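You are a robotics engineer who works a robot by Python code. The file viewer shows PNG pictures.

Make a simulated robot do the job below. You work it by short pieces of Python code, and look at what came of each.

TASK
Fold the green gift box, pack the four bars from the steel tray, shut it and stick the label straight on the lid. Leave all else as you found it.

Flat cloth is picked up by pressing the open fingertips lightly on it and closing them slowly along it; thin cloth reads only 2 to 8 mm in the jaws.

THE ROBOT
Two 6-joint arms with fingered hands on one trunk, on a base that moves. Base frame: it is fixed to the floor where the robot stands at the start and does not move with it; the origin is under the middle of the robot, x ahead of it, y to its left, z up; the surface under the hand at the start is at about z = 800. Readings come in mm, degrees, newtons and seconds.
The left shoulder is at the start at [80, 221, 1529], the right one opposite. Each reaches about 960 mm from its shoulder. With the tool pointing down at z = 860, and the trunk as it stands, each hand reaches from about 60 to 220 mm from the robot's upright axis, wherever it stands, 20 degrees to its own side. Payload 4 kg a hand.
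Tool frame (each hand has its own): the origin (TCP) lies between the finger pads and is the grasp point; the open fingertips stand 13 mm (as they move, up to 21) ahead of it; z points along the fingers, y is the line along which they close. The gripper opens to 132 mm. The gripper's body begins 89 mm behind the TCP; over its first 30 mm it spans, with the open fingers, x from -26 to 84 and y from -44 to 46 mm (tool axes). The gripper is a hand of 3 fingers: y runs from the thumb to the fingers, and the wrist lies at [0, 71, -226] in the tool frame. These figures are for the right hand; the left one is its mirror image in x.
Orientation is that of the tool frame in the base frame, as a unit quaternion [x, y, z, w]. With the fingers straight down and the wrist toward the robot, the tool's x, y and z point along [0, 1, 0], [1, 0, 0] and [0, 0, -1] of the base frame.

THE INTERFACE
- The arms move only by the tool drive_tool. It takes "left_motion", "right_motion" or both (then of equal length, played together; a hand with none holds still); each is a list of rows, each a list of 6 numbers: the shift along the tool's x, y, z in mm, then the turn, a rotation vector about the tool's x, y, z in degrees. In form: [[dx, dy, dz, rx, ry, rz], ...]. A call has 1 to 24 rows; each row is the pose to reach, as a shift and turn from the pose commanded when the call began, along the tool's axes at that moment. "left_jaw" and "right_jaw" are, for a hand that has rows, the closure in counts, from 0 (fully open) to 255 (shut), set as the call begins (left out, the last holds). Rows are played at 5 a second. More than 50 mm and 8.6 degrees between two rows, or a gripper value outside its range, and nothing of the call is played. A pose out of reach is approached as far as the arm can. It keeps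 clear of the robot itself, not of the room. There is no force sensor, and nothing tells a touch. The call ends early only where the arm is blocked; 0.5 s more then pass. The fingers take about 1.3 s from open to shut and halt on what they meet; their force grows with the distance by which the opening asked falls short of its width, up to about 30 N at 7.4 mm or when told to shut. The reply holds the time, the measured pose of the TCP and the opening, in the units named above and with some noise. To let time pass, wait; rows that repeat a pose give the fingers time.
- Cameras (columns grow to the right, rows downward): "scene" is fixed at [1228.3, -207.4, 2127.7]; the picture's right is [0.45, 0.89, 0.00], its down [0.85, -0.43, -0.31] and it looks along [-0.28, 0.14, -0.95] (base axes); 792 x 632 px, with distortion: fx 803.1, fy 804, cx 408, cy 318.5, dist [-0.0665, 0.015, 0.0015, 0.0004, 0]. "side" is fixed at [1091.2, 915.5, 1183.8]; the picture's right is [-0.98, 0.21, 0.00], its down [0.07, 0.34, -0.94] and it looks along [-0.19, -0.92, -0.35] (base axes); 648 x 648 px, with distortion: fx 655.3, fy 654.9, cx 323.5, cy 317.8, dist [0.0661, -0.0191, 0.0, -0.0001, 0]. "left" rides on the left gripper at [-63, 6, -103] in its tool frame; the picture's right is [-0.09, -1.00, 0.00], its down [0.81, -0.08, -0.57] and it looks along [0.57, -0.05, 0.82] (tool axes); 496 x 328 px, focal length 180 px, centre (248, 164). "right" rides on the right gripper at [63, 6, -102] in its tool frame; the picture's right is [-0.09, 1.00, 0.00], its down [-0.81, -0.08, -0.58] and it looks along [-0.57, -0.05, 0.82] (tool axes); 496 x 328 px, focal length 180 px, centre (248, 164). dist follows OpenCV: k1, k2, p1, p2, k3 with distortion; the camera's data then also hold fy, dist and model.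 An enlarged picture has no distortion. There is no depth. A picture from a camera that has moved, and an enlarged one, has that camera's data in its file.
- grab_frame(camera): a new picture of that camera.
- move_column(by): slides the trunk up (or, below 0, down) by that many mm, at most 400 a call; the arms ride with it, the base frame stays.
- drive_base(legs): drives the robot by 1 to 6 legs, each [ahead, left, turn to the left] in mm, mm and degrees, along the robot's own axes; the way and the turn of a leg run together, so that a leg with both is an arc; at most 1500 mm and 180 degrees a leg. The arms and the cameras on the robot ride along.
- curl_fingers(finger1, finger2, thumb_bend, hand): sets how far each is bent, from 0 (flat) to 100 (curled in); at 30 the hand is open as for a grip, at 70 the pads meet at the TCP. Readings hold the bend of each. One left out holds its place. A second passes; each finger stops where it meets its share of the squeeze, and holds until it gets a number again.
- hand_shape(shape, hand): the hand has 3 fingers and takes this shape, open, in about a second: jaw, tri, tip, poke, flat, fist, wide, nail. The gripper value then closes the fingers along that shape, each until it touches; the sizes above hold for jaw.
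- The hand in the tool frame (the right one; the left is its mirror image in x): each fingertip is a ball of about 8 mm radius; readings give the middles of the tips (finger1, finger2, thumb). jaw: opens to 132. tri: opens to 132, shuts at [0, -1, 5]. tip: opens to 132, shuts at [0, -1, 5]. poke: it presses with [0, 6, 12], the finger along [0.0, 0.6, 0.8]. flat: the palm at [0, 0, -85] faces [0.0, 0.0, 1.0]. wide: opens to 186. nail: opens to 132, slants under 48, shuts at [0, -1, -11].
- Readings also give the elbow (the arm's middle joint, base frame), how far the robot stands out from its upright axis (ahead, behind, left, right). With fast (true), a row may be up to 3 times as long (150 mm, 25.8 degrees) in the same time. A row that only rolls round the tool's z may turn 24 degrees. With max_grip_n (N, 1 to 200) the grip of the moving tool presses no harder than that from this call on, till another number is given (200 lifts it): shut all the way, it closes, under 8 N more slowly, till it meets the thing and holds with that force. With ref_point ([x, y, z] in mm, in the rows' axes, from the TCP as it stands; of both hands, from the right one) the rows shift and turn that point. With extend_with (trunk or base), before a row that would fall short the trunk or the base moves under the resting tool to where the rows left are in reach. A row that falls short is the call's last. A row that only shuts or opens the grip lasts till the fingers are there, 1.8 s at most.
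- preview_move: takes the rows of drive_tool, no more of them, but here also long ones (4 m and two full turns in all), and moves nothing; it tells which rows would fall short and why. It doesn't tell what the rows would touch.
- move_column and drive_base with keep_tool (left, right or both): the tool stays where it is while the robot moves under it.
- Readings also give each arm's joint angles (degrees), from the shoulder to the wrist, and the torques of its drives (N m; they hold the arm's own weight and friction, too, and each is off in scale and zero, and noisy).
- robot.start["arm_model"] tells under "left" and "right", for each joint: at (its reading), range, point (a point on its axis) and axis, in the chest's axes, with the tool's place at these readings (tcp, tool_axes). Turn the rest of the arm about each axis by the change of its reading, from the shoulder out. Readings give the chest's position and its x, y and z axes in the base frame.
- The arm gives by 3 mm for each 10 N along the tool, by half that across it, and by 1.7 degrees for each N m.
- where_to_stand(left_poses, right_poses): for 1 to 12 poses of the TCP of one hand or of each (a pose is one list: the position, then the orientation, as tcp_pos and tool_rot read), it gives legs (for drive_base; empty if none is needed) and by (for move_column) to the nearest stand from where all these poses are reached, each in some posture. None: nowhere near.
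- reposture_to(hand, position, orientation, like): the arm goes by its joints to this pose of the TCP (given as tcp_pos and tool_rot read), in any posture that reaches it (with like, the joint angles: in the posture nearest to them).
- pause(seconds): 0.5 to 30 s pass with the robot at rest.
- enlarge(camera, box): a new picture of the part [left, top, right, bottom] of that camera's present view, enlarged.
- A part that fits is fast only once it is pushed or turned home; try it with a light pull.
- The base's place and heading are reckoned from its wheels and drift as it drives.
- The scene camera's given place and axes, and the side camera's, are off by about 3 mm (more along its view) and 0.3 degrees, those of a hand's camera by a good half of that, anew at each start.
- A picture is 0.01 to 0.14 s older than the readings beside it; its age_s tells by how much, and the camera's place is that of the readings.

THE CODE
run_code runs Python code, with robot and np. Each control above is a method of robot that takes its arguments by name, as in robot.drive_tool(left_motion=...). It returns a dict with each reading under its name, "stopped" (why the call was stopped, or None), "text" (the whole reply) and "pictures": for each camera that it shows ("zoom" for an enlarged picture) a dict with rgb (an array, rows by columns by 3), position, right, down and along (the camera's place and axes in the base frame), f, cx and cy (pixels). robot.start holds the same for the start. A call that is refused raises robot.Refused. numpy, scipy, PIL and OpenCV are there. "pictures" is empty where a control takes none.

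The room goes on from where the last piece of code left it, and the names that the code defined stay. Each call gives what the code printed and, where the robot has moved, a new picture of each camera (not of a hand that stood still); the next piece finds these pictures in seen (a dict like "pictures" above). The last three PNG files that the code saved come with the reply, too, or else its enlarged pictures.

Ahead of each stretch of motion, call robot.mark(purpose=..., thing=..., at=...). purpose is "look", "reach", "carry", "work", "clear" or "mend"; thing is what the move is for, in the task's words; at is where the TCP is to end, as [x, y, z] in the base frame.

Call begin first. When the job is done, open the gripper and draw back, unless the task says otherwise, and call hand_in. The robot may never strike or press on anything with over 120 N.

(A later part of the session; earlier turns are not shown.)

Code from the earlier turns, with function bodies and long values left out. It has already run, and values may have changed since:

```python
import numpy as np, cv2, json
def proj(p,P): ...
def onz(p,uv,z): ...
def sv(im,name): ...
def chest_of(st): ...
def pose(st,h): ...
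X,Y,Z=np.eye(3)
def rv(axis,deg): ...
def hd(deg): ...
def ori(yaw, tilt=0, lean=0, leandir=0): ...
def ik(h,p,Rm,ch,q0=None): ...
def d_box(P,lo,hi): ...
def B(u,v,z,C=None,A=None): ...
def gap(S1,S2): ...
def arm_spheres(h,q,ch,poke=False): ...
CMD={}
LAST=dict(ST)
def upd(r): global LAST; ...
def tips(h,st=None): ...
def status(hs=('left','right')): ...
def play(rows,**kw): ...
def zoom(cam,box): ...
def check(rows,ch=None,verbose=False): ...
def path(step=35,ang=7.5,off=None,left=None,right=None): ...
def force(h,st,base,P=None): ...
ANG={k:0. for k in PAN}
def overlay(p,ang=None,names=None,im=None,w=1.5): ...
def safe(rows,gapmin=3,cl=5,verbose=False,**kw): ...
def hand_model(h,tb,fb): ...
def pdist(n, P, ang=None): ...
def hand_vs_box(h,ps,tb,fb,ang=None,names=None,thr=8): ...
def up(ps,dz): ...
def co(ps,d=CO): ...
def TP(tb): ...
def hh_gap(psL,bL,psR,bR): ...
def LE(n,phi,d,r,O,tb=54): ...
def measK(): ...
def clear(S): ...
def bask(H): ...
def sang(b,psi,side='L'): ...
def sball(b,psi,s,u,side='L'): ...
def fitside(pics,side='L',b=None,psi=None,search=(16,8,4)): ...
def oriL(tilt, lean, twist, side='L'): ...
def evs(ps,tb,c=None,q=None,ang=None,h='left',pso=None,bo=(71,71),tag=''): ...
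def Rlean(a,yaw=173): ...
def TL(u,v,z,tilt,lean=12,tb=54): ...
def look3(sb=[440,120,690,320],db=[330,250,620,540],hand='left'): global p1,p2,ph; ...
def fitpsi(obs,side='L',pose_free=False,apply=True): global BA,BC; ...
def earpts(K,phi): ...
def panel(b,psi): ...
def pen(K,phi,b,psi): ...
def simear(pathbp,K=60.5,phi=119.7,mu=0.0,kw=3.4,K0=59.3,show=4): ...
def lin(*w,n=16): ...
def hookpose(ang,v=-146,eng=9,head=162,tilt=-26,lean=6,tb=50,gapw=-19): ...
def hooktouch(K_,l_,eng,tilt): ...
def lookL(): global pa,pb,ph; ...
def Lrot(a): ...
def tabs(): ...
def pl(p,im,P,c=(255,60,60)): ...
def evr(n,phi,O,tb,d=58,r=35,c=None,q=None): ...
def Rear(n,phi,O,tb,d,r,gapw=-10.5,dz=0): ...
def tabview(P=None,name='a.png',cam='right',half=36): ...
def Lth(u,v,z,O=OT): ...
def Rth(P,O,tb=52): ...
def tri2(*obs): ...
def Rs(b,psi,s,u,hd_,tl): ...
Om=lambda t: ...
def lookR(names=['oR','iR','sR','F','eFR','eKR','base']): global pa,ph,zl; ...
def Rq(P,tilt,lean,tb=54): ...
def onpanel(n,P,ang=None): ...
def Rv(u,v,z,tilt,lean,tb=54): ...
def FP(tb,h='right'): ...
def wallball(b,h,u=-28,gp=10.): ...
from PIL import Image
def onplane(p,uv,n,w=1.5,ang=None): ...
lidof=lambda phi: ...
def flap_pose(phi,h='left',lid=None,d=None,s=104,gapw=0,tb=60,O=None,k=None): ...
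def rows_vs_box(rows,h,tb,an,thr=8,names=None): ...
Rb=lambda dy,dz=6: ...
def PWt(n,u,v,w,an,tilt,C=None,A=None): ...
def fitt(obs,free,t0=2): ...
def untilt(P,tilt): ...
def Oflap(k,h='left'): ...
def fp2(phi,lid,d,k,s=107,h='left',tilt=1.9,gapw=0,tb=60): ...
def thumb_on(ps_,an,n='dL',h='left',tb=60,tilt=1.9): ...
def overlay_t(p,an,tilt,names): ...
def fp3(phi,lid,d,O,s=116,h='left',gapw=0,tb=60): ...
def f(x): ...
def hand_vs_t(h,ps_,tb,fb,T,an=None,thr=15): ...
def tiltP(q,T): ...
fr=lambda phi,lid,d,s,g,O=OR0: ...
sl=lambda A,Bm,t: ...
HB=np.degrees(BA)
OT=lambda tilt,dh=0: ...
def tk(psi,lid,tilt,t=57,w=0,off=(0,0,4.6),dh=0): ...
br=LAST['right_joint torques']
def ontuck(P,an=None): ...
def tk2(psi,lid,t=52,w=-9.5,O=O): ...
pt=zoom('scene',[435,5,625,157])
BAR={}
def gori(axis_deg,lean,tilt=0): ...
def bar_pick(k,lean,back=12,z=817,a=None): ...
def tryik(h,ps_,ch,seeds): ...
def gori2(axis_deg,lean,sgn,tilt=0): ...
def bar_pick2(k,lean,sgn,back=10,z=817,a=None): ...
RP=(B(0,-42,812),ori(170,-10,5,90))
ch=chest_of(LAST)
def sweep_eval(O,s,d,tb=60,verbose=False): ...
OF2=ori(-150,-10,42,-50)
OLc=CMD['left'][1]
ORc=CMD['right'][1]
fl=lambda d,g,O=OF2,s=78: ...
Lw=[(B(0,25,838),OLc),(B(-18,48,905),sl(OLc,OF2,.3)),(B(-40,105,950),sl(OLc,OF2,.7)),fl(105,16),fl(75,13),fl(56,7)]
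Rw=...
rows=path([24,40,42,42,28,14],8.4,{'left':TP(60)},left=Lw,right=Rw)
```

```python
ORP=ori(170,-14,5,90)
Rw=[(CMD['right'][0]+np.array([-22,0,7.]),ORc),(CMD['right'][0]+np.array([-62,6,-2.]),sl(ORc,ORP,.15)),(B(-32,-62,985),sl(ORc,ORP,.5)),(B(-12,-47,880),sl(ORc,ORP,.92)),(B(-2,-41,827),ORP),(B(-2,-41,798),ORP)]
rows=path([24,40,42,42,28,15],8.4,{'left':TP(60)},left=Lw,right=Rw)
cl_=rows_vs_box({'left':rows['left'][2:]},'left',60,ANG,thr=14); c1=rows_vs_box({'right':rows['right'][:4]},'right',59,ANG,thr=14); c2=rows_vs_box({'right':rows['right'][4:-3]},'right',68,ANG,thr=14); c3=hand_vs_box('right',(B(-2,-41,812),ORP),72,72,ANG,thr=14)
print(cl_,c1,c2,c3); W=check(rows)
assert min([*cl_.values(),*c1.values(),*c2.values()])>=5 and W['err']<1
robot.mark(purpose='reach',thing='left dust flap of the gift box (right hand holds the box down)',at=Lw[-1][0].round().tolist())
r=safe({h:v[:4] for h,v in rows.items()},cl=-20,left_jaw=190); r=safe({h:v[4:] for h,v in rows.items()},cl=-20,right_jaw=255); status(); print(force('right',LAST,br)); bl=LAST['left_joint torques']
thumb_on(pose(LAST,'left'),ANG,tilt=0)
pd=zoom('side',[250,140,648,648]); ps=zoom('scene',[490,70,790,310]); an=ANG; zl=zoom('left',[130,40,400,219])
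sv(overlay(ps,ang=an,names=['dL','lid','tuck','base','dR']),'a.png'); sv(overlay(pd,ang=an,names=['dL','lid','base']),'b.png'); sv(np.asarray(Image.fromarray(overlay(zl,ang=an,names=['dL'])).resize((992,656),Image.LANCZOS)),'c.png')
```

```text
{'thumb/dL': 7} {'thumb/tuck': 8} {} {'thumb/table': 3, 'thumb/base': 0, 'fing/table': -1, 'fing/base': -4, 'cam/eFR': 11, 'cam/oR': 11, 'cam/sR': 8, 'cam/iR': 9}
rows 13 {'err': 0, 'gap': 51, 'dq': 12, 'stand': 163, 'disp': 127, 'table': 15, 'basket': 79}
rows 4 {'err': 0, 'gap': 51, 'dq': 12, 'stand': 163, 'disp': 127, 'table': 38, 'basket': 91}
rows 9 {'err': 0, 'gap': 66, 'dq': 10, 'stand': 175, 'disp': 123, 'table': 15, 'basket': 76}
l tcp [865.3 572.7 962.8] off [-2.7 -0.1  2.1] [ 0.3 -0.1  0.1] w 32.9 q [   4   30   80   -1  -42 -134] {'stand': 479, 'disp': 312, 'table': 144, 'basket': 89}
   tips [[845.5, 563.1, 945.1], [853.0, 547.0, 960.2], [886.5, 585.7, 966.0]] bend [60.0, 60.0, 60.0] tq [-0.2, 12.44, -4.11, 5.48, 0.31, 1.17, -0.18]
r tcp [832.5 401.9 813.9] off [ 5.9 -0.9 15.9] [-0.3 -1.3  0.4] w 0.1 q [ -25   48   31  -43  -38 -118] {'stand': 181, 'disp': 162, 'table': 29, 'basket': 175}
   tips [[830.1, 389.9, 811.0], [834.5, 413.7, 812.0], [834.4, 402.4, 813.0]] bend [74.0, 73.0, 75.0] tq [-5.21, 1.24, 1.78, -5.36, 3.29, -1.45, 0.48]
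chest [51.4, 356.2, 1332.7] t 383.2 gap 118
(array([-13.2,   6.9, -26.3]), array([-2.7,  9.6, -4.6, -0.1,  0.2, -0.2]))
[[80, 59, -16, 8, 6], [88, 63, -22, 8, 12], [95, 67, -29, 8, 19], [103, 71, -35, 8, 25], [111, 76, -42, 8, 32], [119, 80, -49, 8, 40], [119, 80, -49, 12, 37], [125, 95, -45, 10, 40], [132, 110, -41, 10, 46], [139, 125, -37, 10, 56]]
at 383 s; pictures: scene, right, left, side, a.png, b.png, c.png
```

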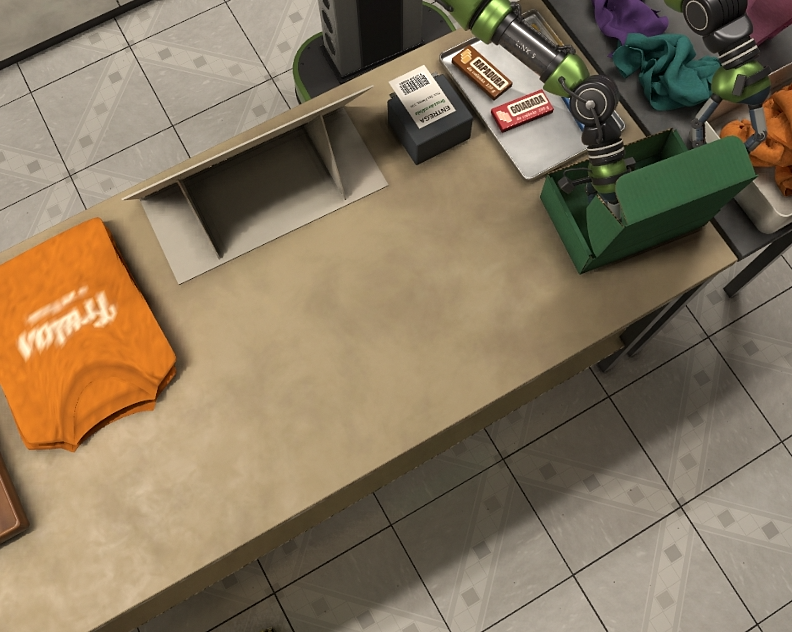

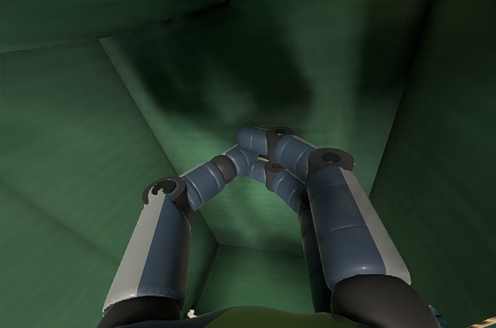

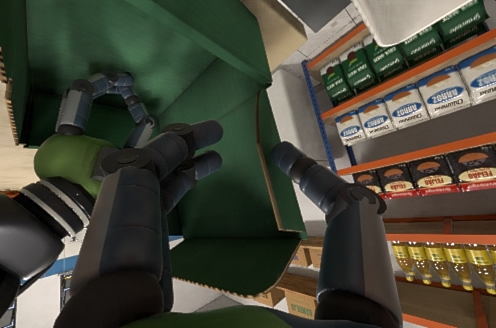

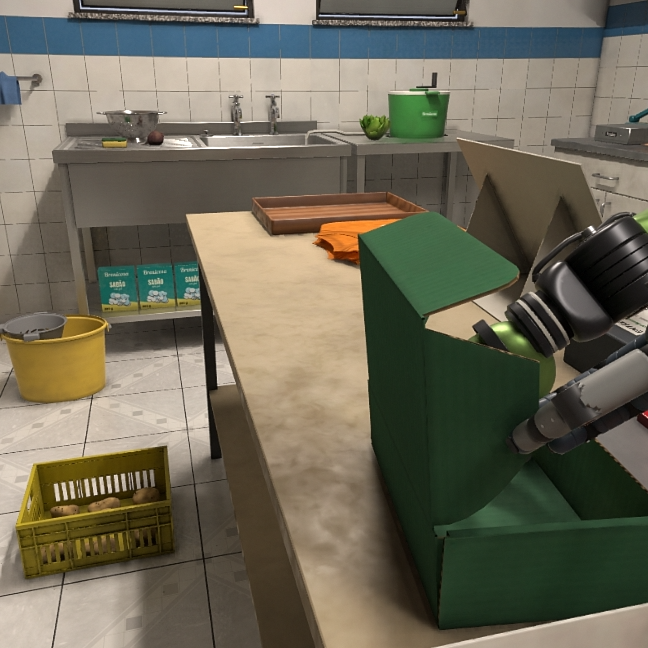

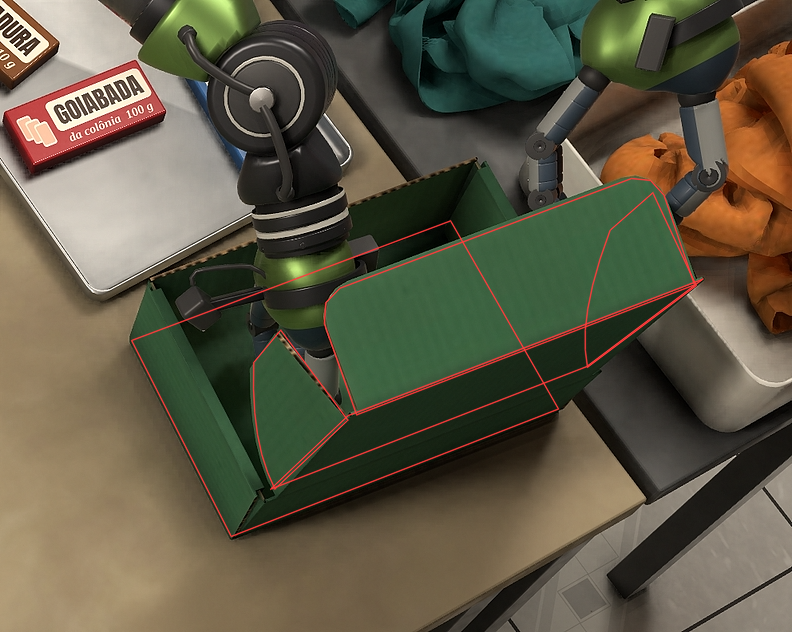

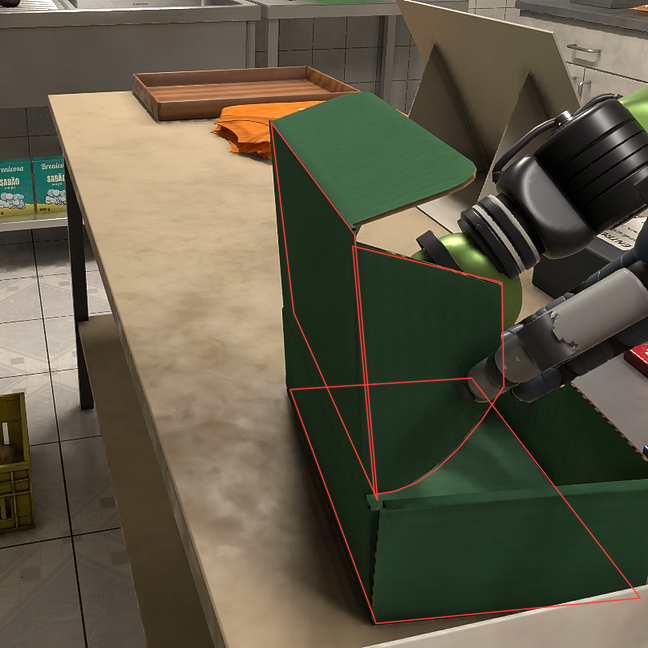

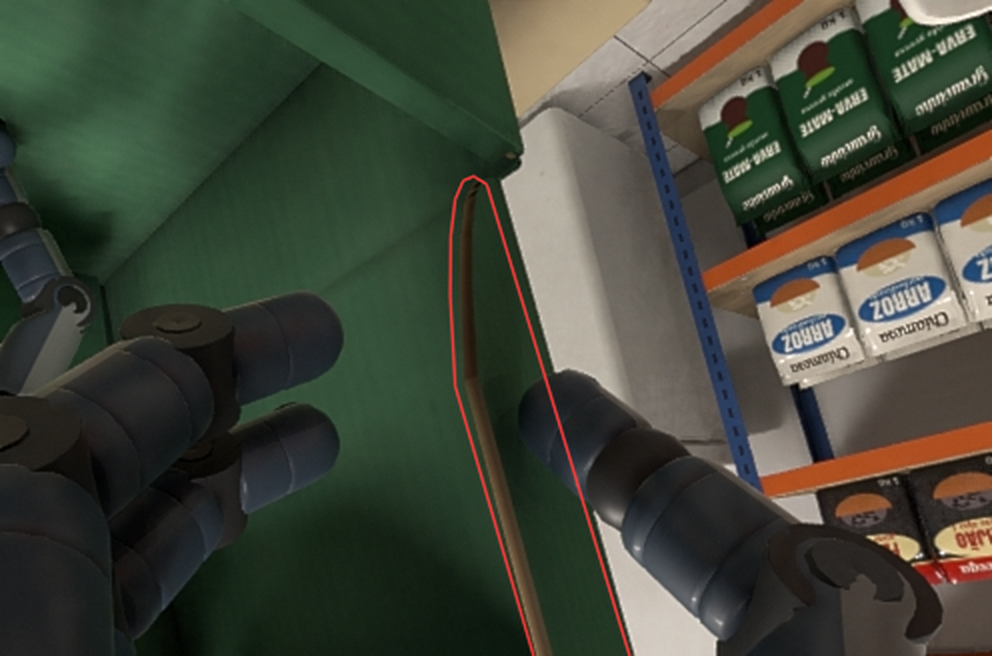

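```python
LO=np.array([3.,0,-2.])
sch=[(84,-6),(98,-6),(112,-6),(126,-7),(139,-8),(150,-10),(159,-12),(166,-14)]
Lr=[]
for p_,l_ in sch:
    ps_,an=fp3(p_,l_,53,OF2,s=79,gapw=1); Lr.append(co(ps_,LO))
robot.mark(purpose='work',thing='left dust flap of the gift box: crease it fully so it will clear the wall',at=Lr[-1][0].round().tolist())
r=safe({'left':Lr},cl=-20); status(['left']); print(force('left',LAST,bl))
pd=zoom('side',[250,140,648,648]); zl=zoom('left',[130,40,400,219])
sv(overlay(pd,ang=an,names=['dL','lid','base']),'b.png'); sv(np.asarray(Image.fromarray(overlay(zl,ang=an,names=['dL'])).resize((992,656),Image.LANCZOS)),'c.png')
```

```text
rows 8 {'err': 0, 'gap': 49, 'dq': 2, 'stand': 419, 'disp': 289, 'table': 143, 'basket': 87}
l tcp [899.7 490.6 960.2] off [-2.7 -0.2  3.4] [ 0.2 -0.2  0.1] w 32.9 q [  -4   36   70  -13  -39 -121] {'stand': 418, 'disp': 289, 'table': 162, 'basket': 106}
   tips [[879.9, 481.0, 942.5], [887.4, 464.9, 957.6], [920.9, 503.6, 963.5]] bend [60.0, 60.0, 60.0] tq [-0.57, 13.09, -4.45, 4.59, 0.31, 1.52, -0.06]
chest [51.3, 356.2, 1332.7] t 385.5 gap 
(array([ 6.7, -1.1, -2.6]), array([ 0. , -0.2,  0. ,  0. ,  0. , -0. ]))
at 385 s; pictures: scene, left, side, b.png, c.png
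```

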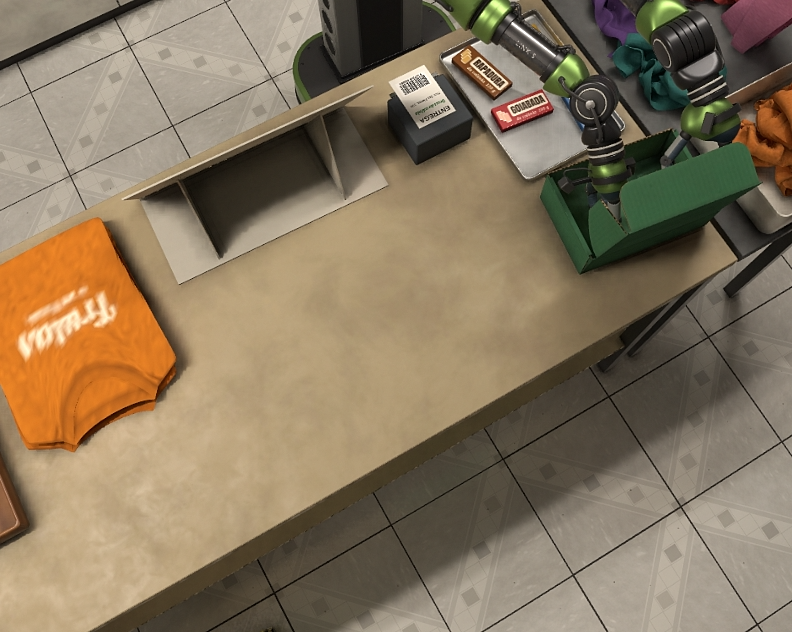

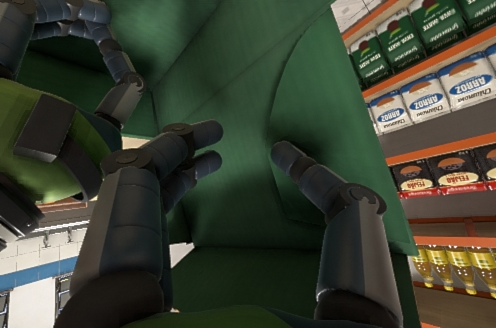

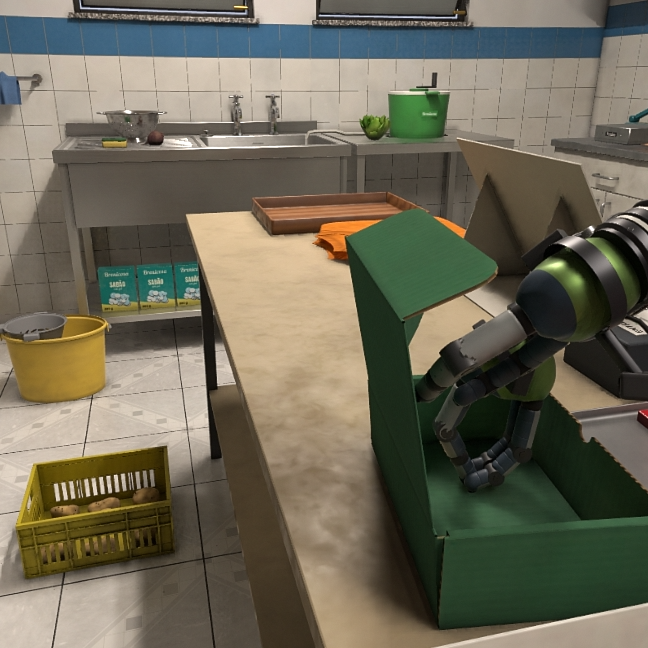

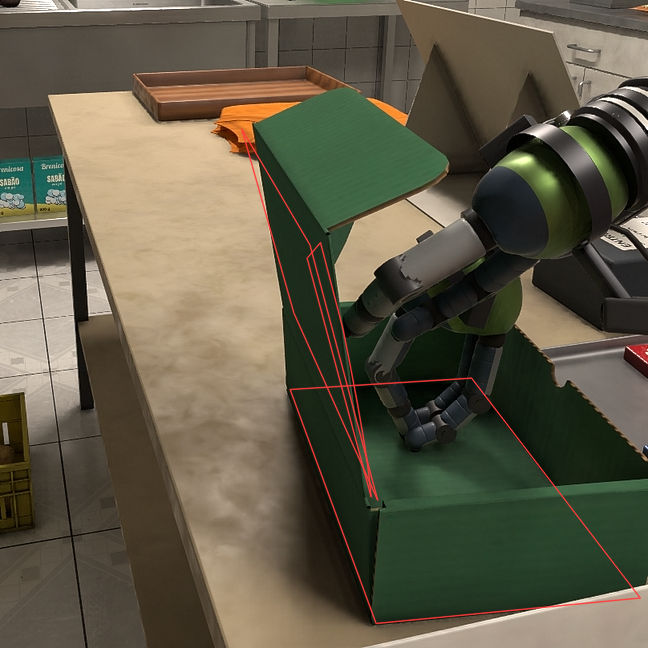

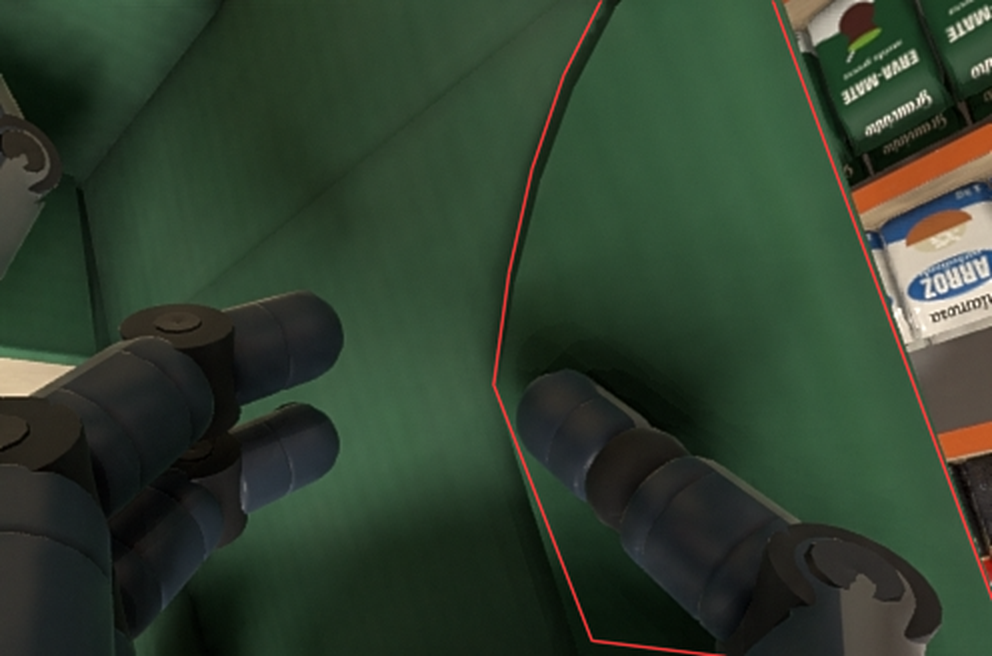

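```python
sch=[(158,-9,53,1),(140,-7,53,1),(120,-6,53,1),(100,-6,54,1),(84,-6,58,3),(82,-6,84,6)]
Lr=[co(fp3(p_,l_,d_,OF2,s=79,gapw=g_)[0],LO) for p_,l_,d_,g_ in sch]
robot.mark(purpose='clear',thing='left dust flap of the gift box',at=Lr[-1][0].round().tolist())
r=safe({'left':Lr},cl=-20); status(['left']); an={**ANG,'dL':88}
pd=zoom('side',[250,140,648,648]); zl=zoom('left',[130,40,400,219]); ps=zoom('scene',[490,70,790,310])
sv(overlay(ps,ang=an,names=['dL','lid','tuck','base','dR']),'a.png'); sv(overlay(pd,ang=an,names=['dL','lid','base']),'b.png'); sv(np.asarray(Image.fromarray(overlay(zl,ang=an,names=['dL'])).resize((992,656),Image.LANCZOS)),'c.png')
```

```text
rows 6 {'err': 0, 'gap': 51, 'dq': 6, 'stand': 419, 'disp': 288, 'table': 131, 'basket': 84}
l tcp [838.1 573.4 964.9] off [-2.2  1.   0.9] [ 0.1 -0.2  0. ] w 33.5 q [   4   26   86    0  -45 -134] {'stand': 481, 'disp': 309, 'table': 129, 'basket': 82}
   tips [[818.3, 563.8, 947.2], [825.8, 547.7, 962.4], [859.4, 588.0, 968.4]] bend [60.0, 60.0, 60.0] tq [0.33, 11.48, -3.86, 4.88, 0.35, 1.24, -0.23]
chest [51.3, 356.3, 1332.8] t 387.3 gap
at 387 s; pictures: scene, left, side, a.png, b.png, c.png
```

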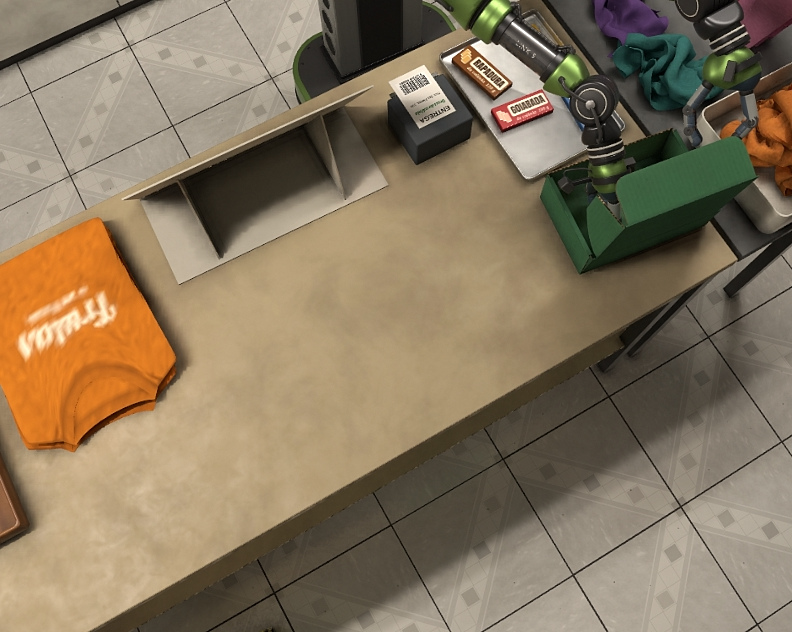

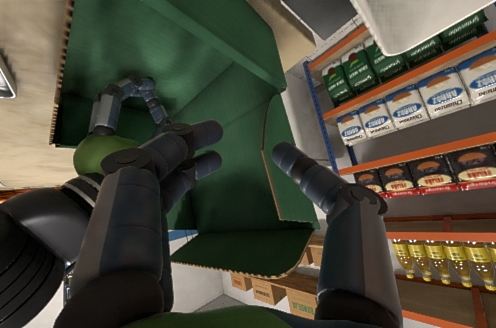

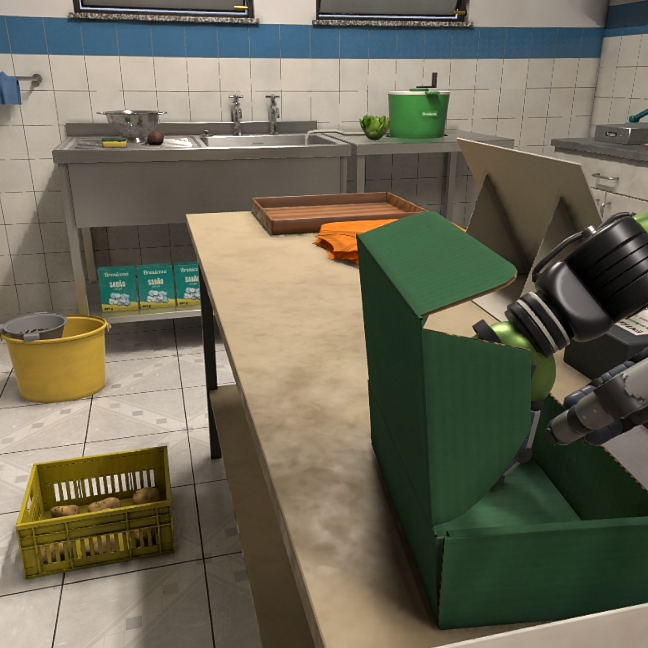

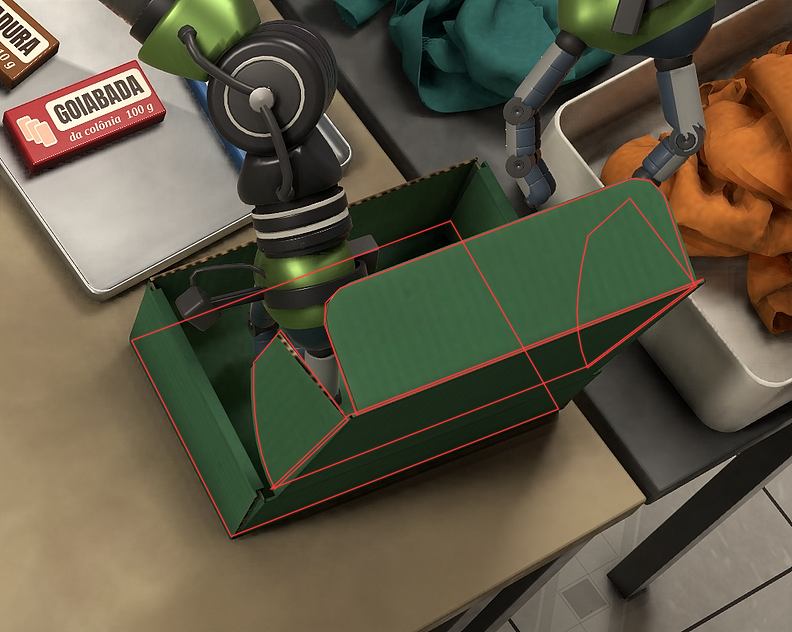

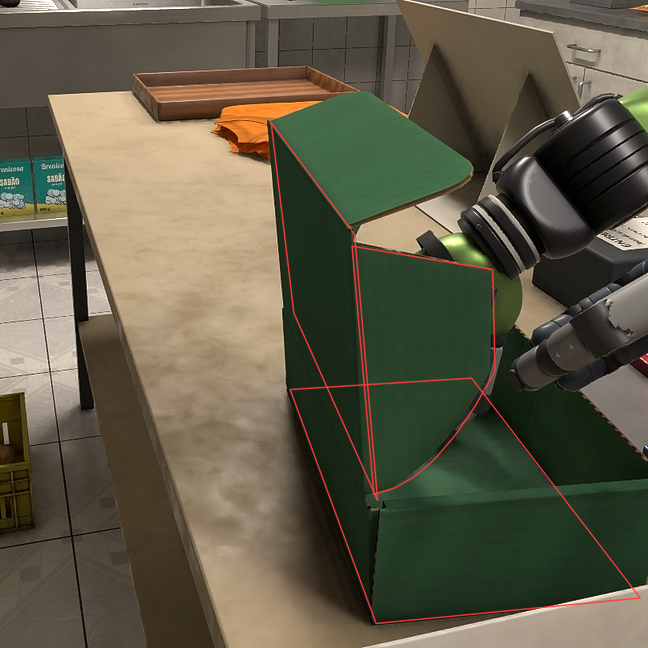

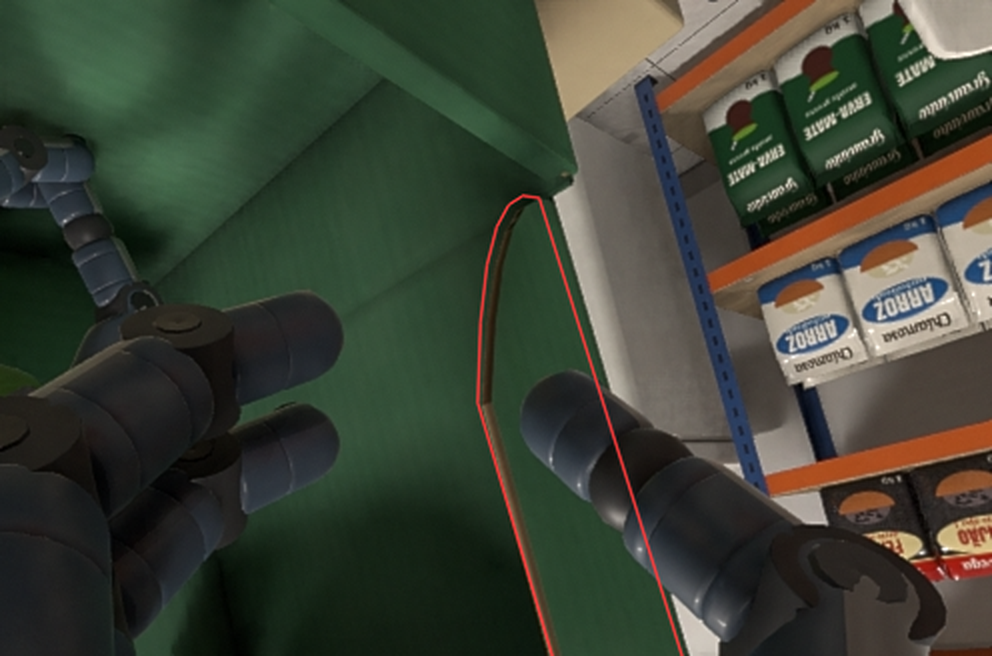

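```python
ANG.update(dL=87.5)
for k in BAR: BAR[k]['z0']=802.; BAR[k]['H']=16.
def d_bar(P,b):
    q=(np.atleast_2d(P)-[*b['c'][:2],b['z0']+b['H']/2])@rv(Z,b['a']); return np.linalg.norm(np.maximum(np.abs(q)-[b['L']/2,b['W']/2,b['H']/2],0),axis=1)
TRAY=[onz(pt,np.array(x,float),822) for x in [(25,222),(300,632)]]; print(TRAY)
def d_rim(P):
    P=np.atleast_2d(P); dx=np.minimum(np.abs(P[:,0]-381),np.abs(P[:,0]-705)); dy=np.minimum(np.abs(P[:,1]-291),np.abs(P[:,1]-535))
    ox=np.maximum(0,np.maximum(381-P[:,0],P[:,0]-705)); oy=np.maximum(0,np.maximum(291-P[:,1],P[:,1]-535))
    d=np.minimum(np.hypot(dx,oy),np.hypot(dy,ox)); return np.hypot(np.maximum(d-4,0),np.maximum(P[:,2]-822,0))
def vs_things(h,poses,tb,skip=(),thr=10):
    w={}
    for p,Rm in poses:
        for k,L in hand_model(h,tb,tb).items():
            P=np.array([c for c,r in L])@Rm.T+p; r=np.array([r for c,r in L])
            ds={n:(d_bar(P,b)-r).min() for n,b in BAR.items() if n not in skip}; ds['rim']=(d_rim(P)-r).min(); ds['disp']=min(d_box(x,(420,149,800),(580,266,872))-y for x,y in zip(P,r))
            for n,d in ds.items():
                if d<thr: w[k+'/'+n]=min(w.get(k+'/'+n,99),int(round(d)))
    return w
LEAN=9; PRED=bar_pick('red',LEAN,back=12,z=818,a=-92.6); print(PRED[0],vs_things('left',[PRED],52))
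OLc=CMD['left'][1]; ORc=CMD['right'][1]; HOV=up(PRED,38+42); PARK=(np.array([775,205,1005.]),ori(172,-18))
Lw=[(np.array([815,572,966.]),sl(OLc,HOV[1],.06)),(np.array([755,560,962.]),sl(OLc,HOV[1],.3)),(np.array([690,535,950.]),sl(OLc,HOV[1],.55)),(np.array([625,475,930.]),sl(OLc,HOV[1],.82)),HOV]
Rw=[(B(-2,-41,838),ORc),(B(-25,-48,908),ORc),(B(-66,-105,965),sl(ORc,PARK[1],.5)),(np.array([765,255,992.]),PARK[1]),PARK]
rows=path([22,40,46,46,40],8.4,None,left=Lw,right=Rw)
print(rows_vs_box(rows,'left',55,ANG,thr=14),rows_vs_box({'right':rows['right'][1:]},'right',70,ANG,thr=14),vs_things('left',rows['left'],52))
check(rows,verbose=True); print([hh_gap(a,(55,55),b,(70,70)) for a,b in zip(rows['left'],rows['right'])])
```

```text
[array([397.4, 292.1, 822. ]), array([649.4, 301.5, 822. ])]
[569.6 391.8 818. ] {'thumb/red': 7, 'fing/brown': 9, 'fing/red': 5}
{} {} {}
 0 | l e 0.0 dq  2 [   5   25   89    1  -48 -136] [481, 310, 127, 79] | r e 0.0 dq  4 [ -25   47   35  -40  -41 -121] [180, 164, 35, 180] gap 100
 1 | l e 0.0 dq  3 [   5   24   91    2  -50 -138] [481, 310, 123, 76] | r e 0.0 dq  6 [ -25   46   41  -37  -45 -126] [179, 169, 55, 185] gap 98
 2 | l e 0.0 dq  6 [   5   22   96    5  -55 -145] [477, 310, 119, 71] | r e 0.0 dq 13 [ -25   42   54  -32  -52 -132] [177, 151, 90, 187] gap 101
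 3 | l e 0.0 dq  6 [   5   20  101    6  -61 -150] [473, 310, 116, 69] | r e 0.0 dq  9 [ -25   40   63  -30  -59 -137] [177, 144, 125, 196] gap 104
 4 | l e 0.0 dq  5 [   3   18  105    7  -67 -155] [461, 301, 114, 68] | r e 0.0 dq 13 [ -25   35   77  -28  -65 -143] [172, 127, 153, 226] gap 109
 5 | l e 0.0 dq  5 [   2   15  109    7  -72 -159] [447, 283, 114, 70] | r e 0.0 dq 11 [ -24   31   88  -27  -70 -148] [170, 118, 149, 259] gap 115
 6 | l e 0.0 dq  3 [  -1   14  112    6  -75 -161] [425, 261, 115, 73] | r e 0.0 dq  4 [ -21   30   91  -25  -70 -152] [161, 115, 145, 289] gap 124
 7 | l e 0.0 dq  3 [  -4   13  113    4  -78 -162] [403, 239, 117, 78] | r e 0.0 dq  4 [ -18   29   93  -23  -70 -156] [149, 113, 142, 320] gap 133
 8 | l e 0.0 dq  3 [  -8   11  115    2  -81 -163] [380, 219, 119, 83] | r e 0.0 dq  4 [ -15   29   96  -21  -70 -160] [137, 111, 140, 350] gap 142
 9 | l e 0.0 dq  5 [ -12   10  115    0  -81 -162] [350, 190, 119, 89] | r e 0.0 dq  2 [ -13   29   96  -19  -71 -161] [128, 110, 140, 367] gap 139
10 | l e 0.0 dq  5 [ -17    9  115   -3  -82 -160] [319, 161, 109, 96] | r e 0.0 dq  2 [ -11   29   97  -18  -71 -163] [117, 110, 141, 384] gap 137
11 | l e 0.0 dq  5 [ -22    8  115   -6  -83 -159] [290, 132, 100, 102] | r e 0.0 dq  2 [ -10   30   97  -16  -71 -165] [107, 110, 143, 397] gap 128
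rows 12 {'err': 0, 'gap': 98, 'dq': 13, 'stand': 107, 'disp': 110, 'table': 35, 'basket': 68}
[90, 87, 93, 103, 121, 144, 153, 161, 170, 165, 161, 160]
at 387 s; pictures: none, as the robot has not moved
```

```python
PARK=(np.array([775,210,1005.]),ori(165,-18))
Rw=[(B(-2,-41,838),ORc),(B(-25,-48,908),ORc),(B(-66,-105,965),sl(ORc,PARK[1],.5)),(np.array([765,258,992.]),PARK[1]),PARK]
rows=path([22,40,46,46,40],8.4,None,left=Lw,right=Rw)
robot.mark(purpose='reach',thing='red bar on the steel tray',at=PRED[0].round().tolist())
r=safe(rows,left_jaw=137)
r=upd(robot.move_column(by=-38)); print(r['stopped'])
for h in CMD: CMD[h]=up(CMD[h],-38)
status()
def draw_bar(p,b,im):
    for z in (b['z0'],b['z0']+b['H']):
        P=[np.array([*b['c'][:2],z])+sx*b['L']/2*hd(b['a'])+sy*b['W']/2*hd(b['a']+90) for sx,sy in ((-1,-1),(-1,1),(1,1),(1,-1))]
        if z>b['z0']: cv2.polylines(im,[np.round(proj(p,P)*8).astype(np.int32)],True,(0,255,255),1,cv2.LINE_AA,3)
    return im
def big(im): return np.asarray(Image.fromarray(np.asarray(im).astype(np.uint8)).resize((992,656),Image.LANCZOS))
def lookbars(names,box=None,name='a.png'):
    p=zoom('left',box) if box else robot.grab_frame(camera='left')['pictures']['left']; im=np.asarray(p['rgb']).astype(np.uint8).copy()
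    for n in names: draw_bar(p,BAR[n],im)
    sv(big(im),name); return p
zl=lookbars(['red','brown','blue'],[110,0,390,185])
pt2=zoom('scene',[435,5,625,157]); im=pt2['rgb'].copy()
for n in BAR: draw_bar(pt2,BAR[n],im)
sv(im,'b.png')
```

```text
rows 11 {'err': 0, 'gap': 98, 'dq': 12, 'stand': 119, 'disp': 112, 'table': 35, 'basket': 68}
None
l tcp [565.8 392.3 862.9] off [-3.8  0.5  2.9] [-0.1 -0.   0.2] w 60.7 q [ -22    8  116   -6  -83 -159] {'stand': 288, 'disp': 119, 'table': 64, 'basket': 85}
   tips [[528.0, 405.4, 855.4], [527.8, 381.2, 860.5], [605.1, 389.4, 859.7]] bend [52.0, 52.0, 52.0] tq [0.5, 5.57, -4.39, 4.72, 0.02, 0.92, -0.2]
r tcp [774.5 211.7 967.2] off [-0.5  1.7  0.2] [0.1 0.3 0.4] w 0.1 q [ -12   30   96  -24  -73 -158] {'stand': 109, 'disp': 77, 'table': 108, 'basket': 376}
   tips [[770.1, 200.7, 965.0], [777.6, 224.1, 963.3], [776.2, 210.8, 965.8]] bend [73.0, 73.0, 72.0] tq [0.47, 24.98, 1.69, 3.91, -0.47, 1.17, 0.13]
chest [53.6, 356.1, 1296.6] t 391.8 gap 114
at 392 s; pictures: scene, right, left, side, a.png, b.png
```

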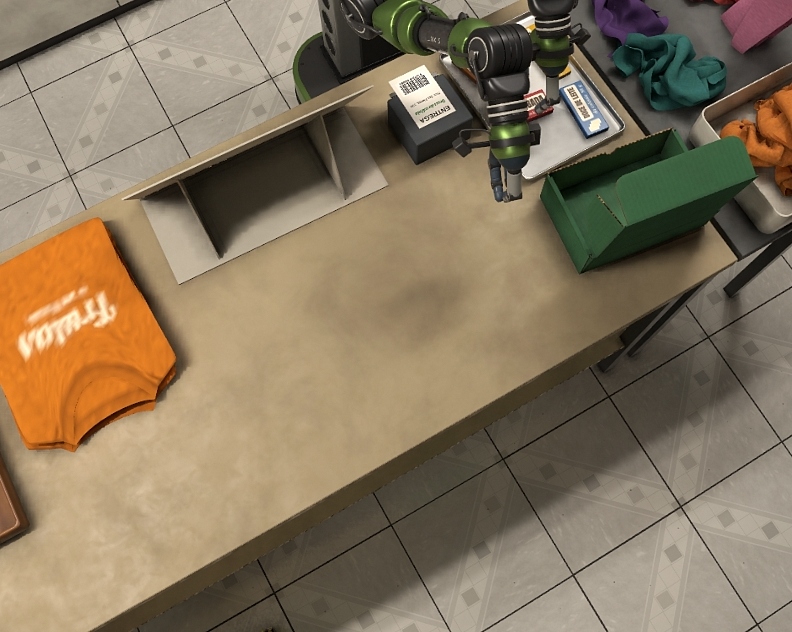

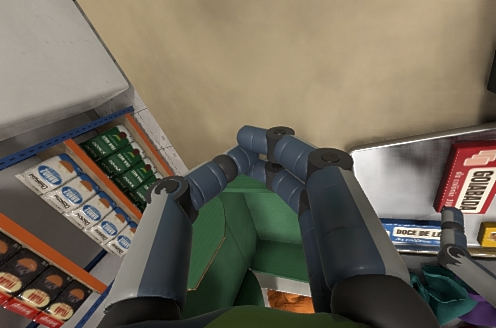

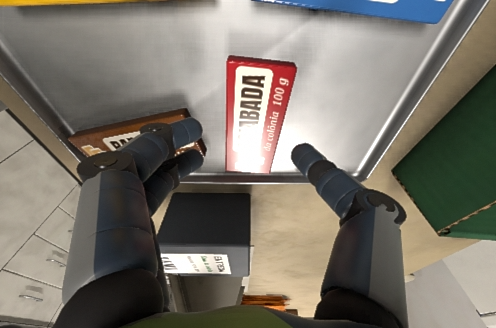

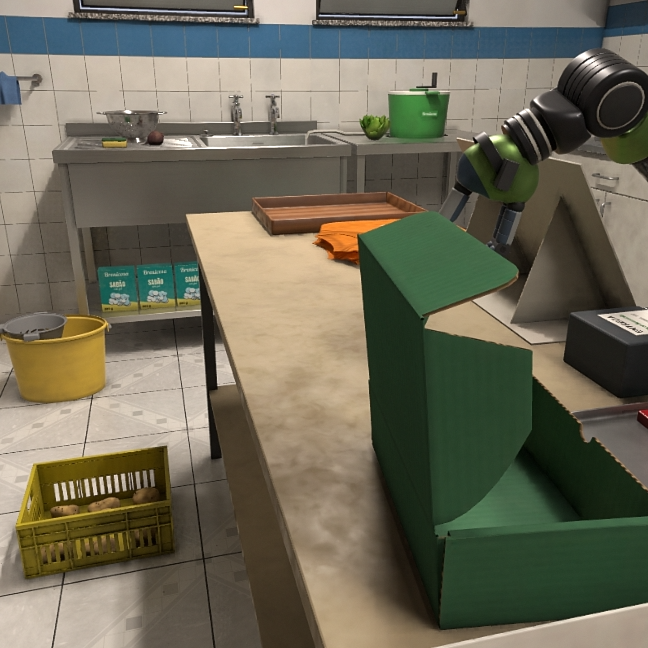

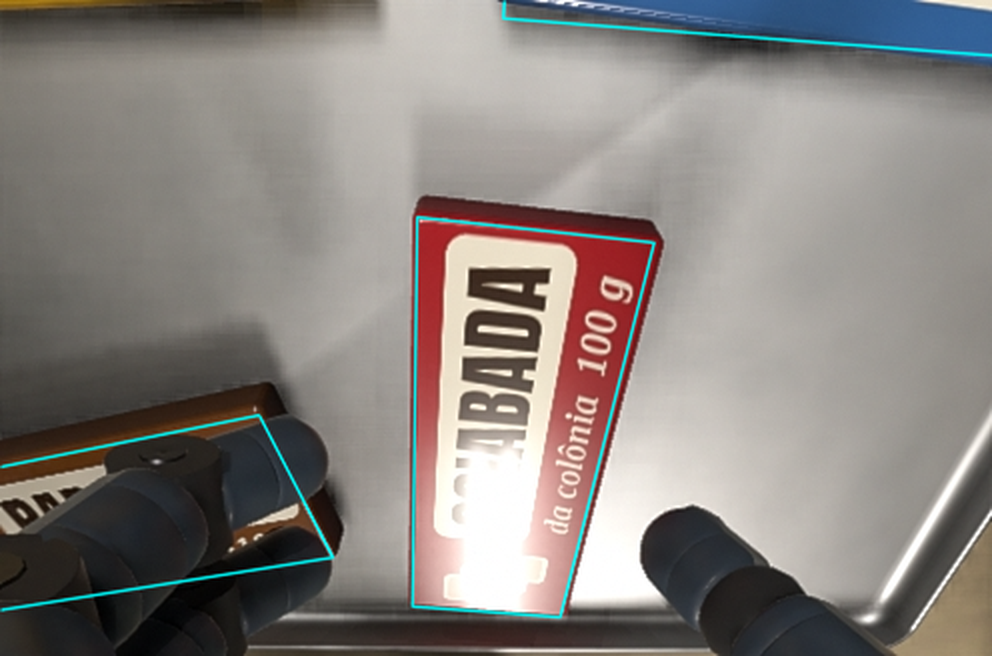

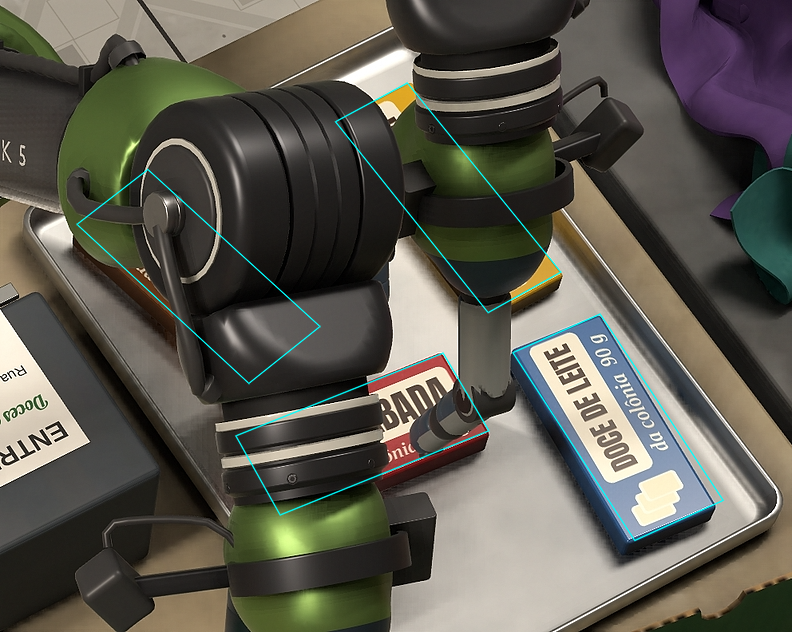

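```python
P=np.array([onz(pt2,np.array(x,float),818) for x in [(513,350),(601,315),(716,503),(627,540)]]); ax=(P[3]+P[2]-P[0]-P[1])/2; w=(P[1]+P[2]-P[0]-P[3])/2
BAR['blue'].update(c=P.mean(0),a=np.degrees(np.arctan2(ax[1],ax[0])),L=np.linalg.norm(ax),W=np.linalg.norm(w)); print(BAR['blue'])
LO=np.array([3.8,-.5,-2.6]); G=co(PRED,LO)
rows=path([22,9],8,None,left=[up(G,9),G])
robot.mark(purpose='reach',thing='red bar on the steel tray',at=PRED[0].round().tolist())
r=safe(rows,cl=0); bl=LAST['left_joint torques']; print(pose(LAST,'left')[0],tips('left'))
r=play({'left':[CMD['left']]},left_jaw=255,max_grip_n=15); status(['left']); print(force('left',LAST,bl))
zl=lookbars(['red','brown'],[110,40,390,225])
```

```text
{'c': array([619.1, 486.5, 818. ]), 'a': np.float64(-2.4227446571763425), 'L': np.float64(111.92677078500009), 'W': np.float64(46.86240619533464), 'z0': 802.0, 'H': 16.0}
rows 3 {'err': 0, 'gap': 114, 'dq': 3, 'stand': 281, 'disp': 112, 'table': 17, 'basket': 83}
[568.9 392.9 820.6] [[530.5 405.9 813.9]
 [530.9 381.8 818.3]
 [608.2 390.  817.3]]
l tcp [568.1 393.2 820.6] off [-5.3  1.9  5.2] [-0.1  0.3  0.2] w 46.9 q [ -22    6  111   -6  -76 -158] {'stand': 284, 'disp': 114, 'table': 22, 'basket': 84}
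   tips [[535.0, 406.3, 814.8], [535.3, 382.1, 818.0], [597.4, 390.8, 817.1]] bend [55.0, 55.0, 57.0] tq [-0.05, 3.69, -3.57, 4.48, -0.08, 1.01, -0.27]
chest [53.2, 356.1, 1296.6] t 394.2 gap 
(array([ 1.5, -0.1,  1.9]), array([ 0.2,  1.7, -0.3,  0.1, -0. , -0. ]))
at 394 s; pictures: scene, left, side, a.png
```

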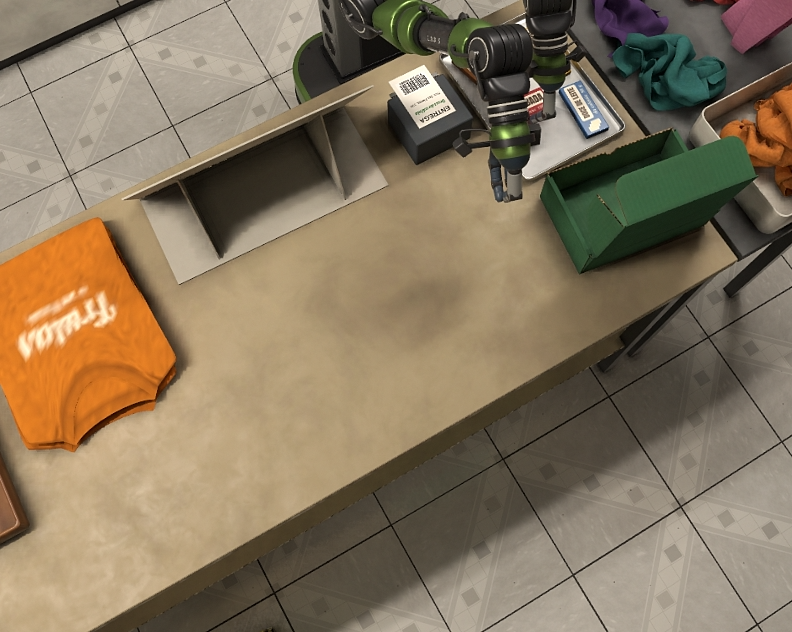

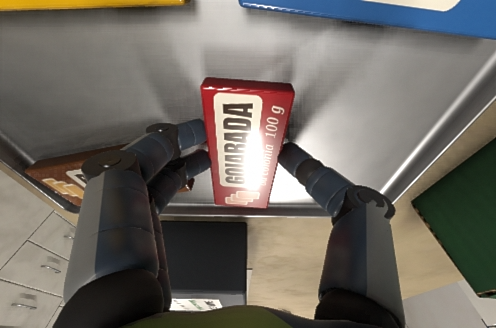

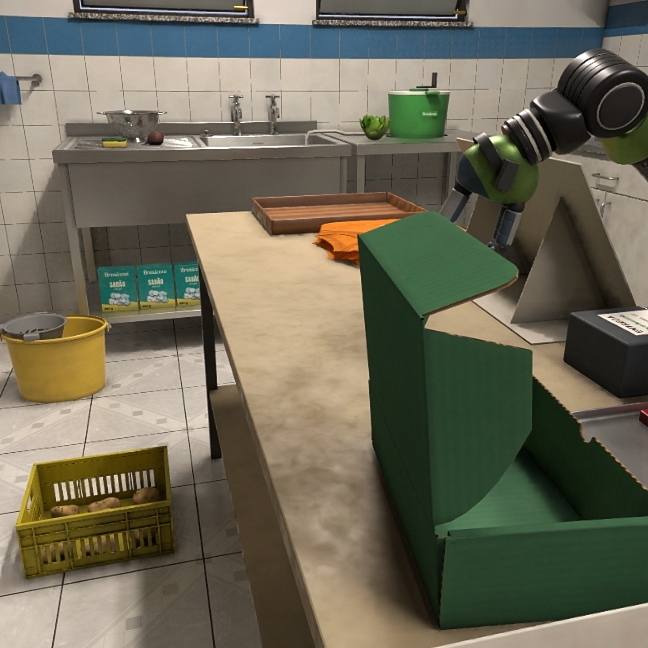

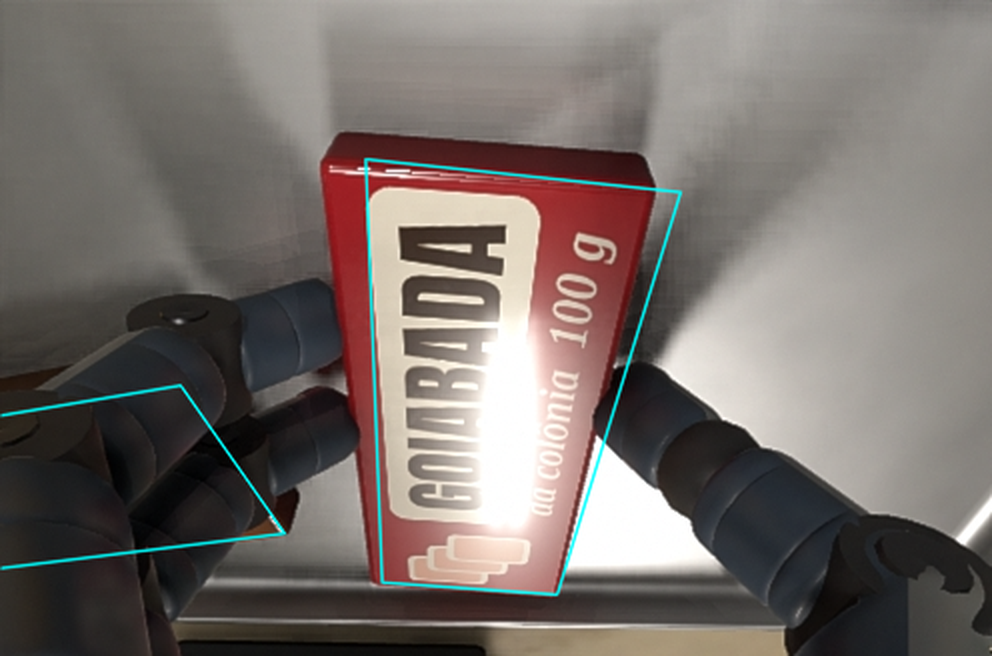

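```python
def held_pts(ps_,b,back):
    # corner points of the held bar, in the world
    p,Rm=ps_; Rp=GRIP['R']; return np.array([p+Rm@(Rp.T@(x-GRIP['p'])) for x in GRIP['pts']])
def grip_rec(k):
    global GRIP
    b=BAR[k]; p,Rm=pose(LAST,'left')
    GRIP=dict(k=k,p=p,R=Rm,pts=[np.array([*b['c'][:2],z])+sx*b['L']/2*hd(b['a'])+sy*b['W']/2*hd(b['a']+90) for z in (b['z0'],b['z0']+b['H']) for sx in np.linspace(-1,1,9) for sy in (-1,0,1)])
def bar_clear(poses,thr=15):
    w={}
    for ps_ in poses:
        P=held_pts(ps_,None,0)
        ds={n:pdist(n,P,ANG)[0].min() for n in ('F','K','iL','iR','sL','sR','lid','tuck','dL','dR')}
        ds.update({n:d_bar(P,b).min() for n,b in BAR.items() if n!=GRIP['k']}); ds['rim']=d_rim(P).min(); ds['disp']=min(d_box(x,(420,149,800),(580,266,872)) for x in P)
        for n,d in ds.items():
            if d<thr: w[n]=min(w.get(n,99),int(round(d)))
    return w
BAR['red']['c']=BAR['red']['c']+[-3,0,0]; grip_rec('red')
PL1=(B(-13,44,821),gori(HB,LEAN+1)); print(PL1[0])
robot.mark(purpose='carry',thing='red bar into the gift box',at=PL1[0].round().tolist())
rows={'left':[up(G,12),up(G,28)]}; r=safe(rows,cl=0); status(['left'])
zl=lookbars([],[110,40,390,225])
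```

```text
[822.7 488.4 821. ]
rows 2 {'err': 0, 'gap': 112, 'dq': 2, 'stand': 282, 'disp': 112, 'table': 29, 'basket': 83}
l tcp [569.5 394.7 843.9] off [-3.9  3.4  0.5] [-0.  -0.1  0.2] w 47.0 q [ -22    7  114   -6  -80 -159] {'stand': 286, 'disp': 116, 'table': 47, 'basket': 84}
   tips [[537.2, 407.3, 837.1], [536.7, 383.6, 841.1], [598.8, 392.3, 840.6]] bend [55.0, 55.0, 57.0] tq [-0.46, 5.9, -3.95, 5.26, 0.08, 0.76, -0.18]
chest [54.0, 356.1, 1296.5] t 395.2 gap
at 395 s; pictures: scene, left, side, a.png
```

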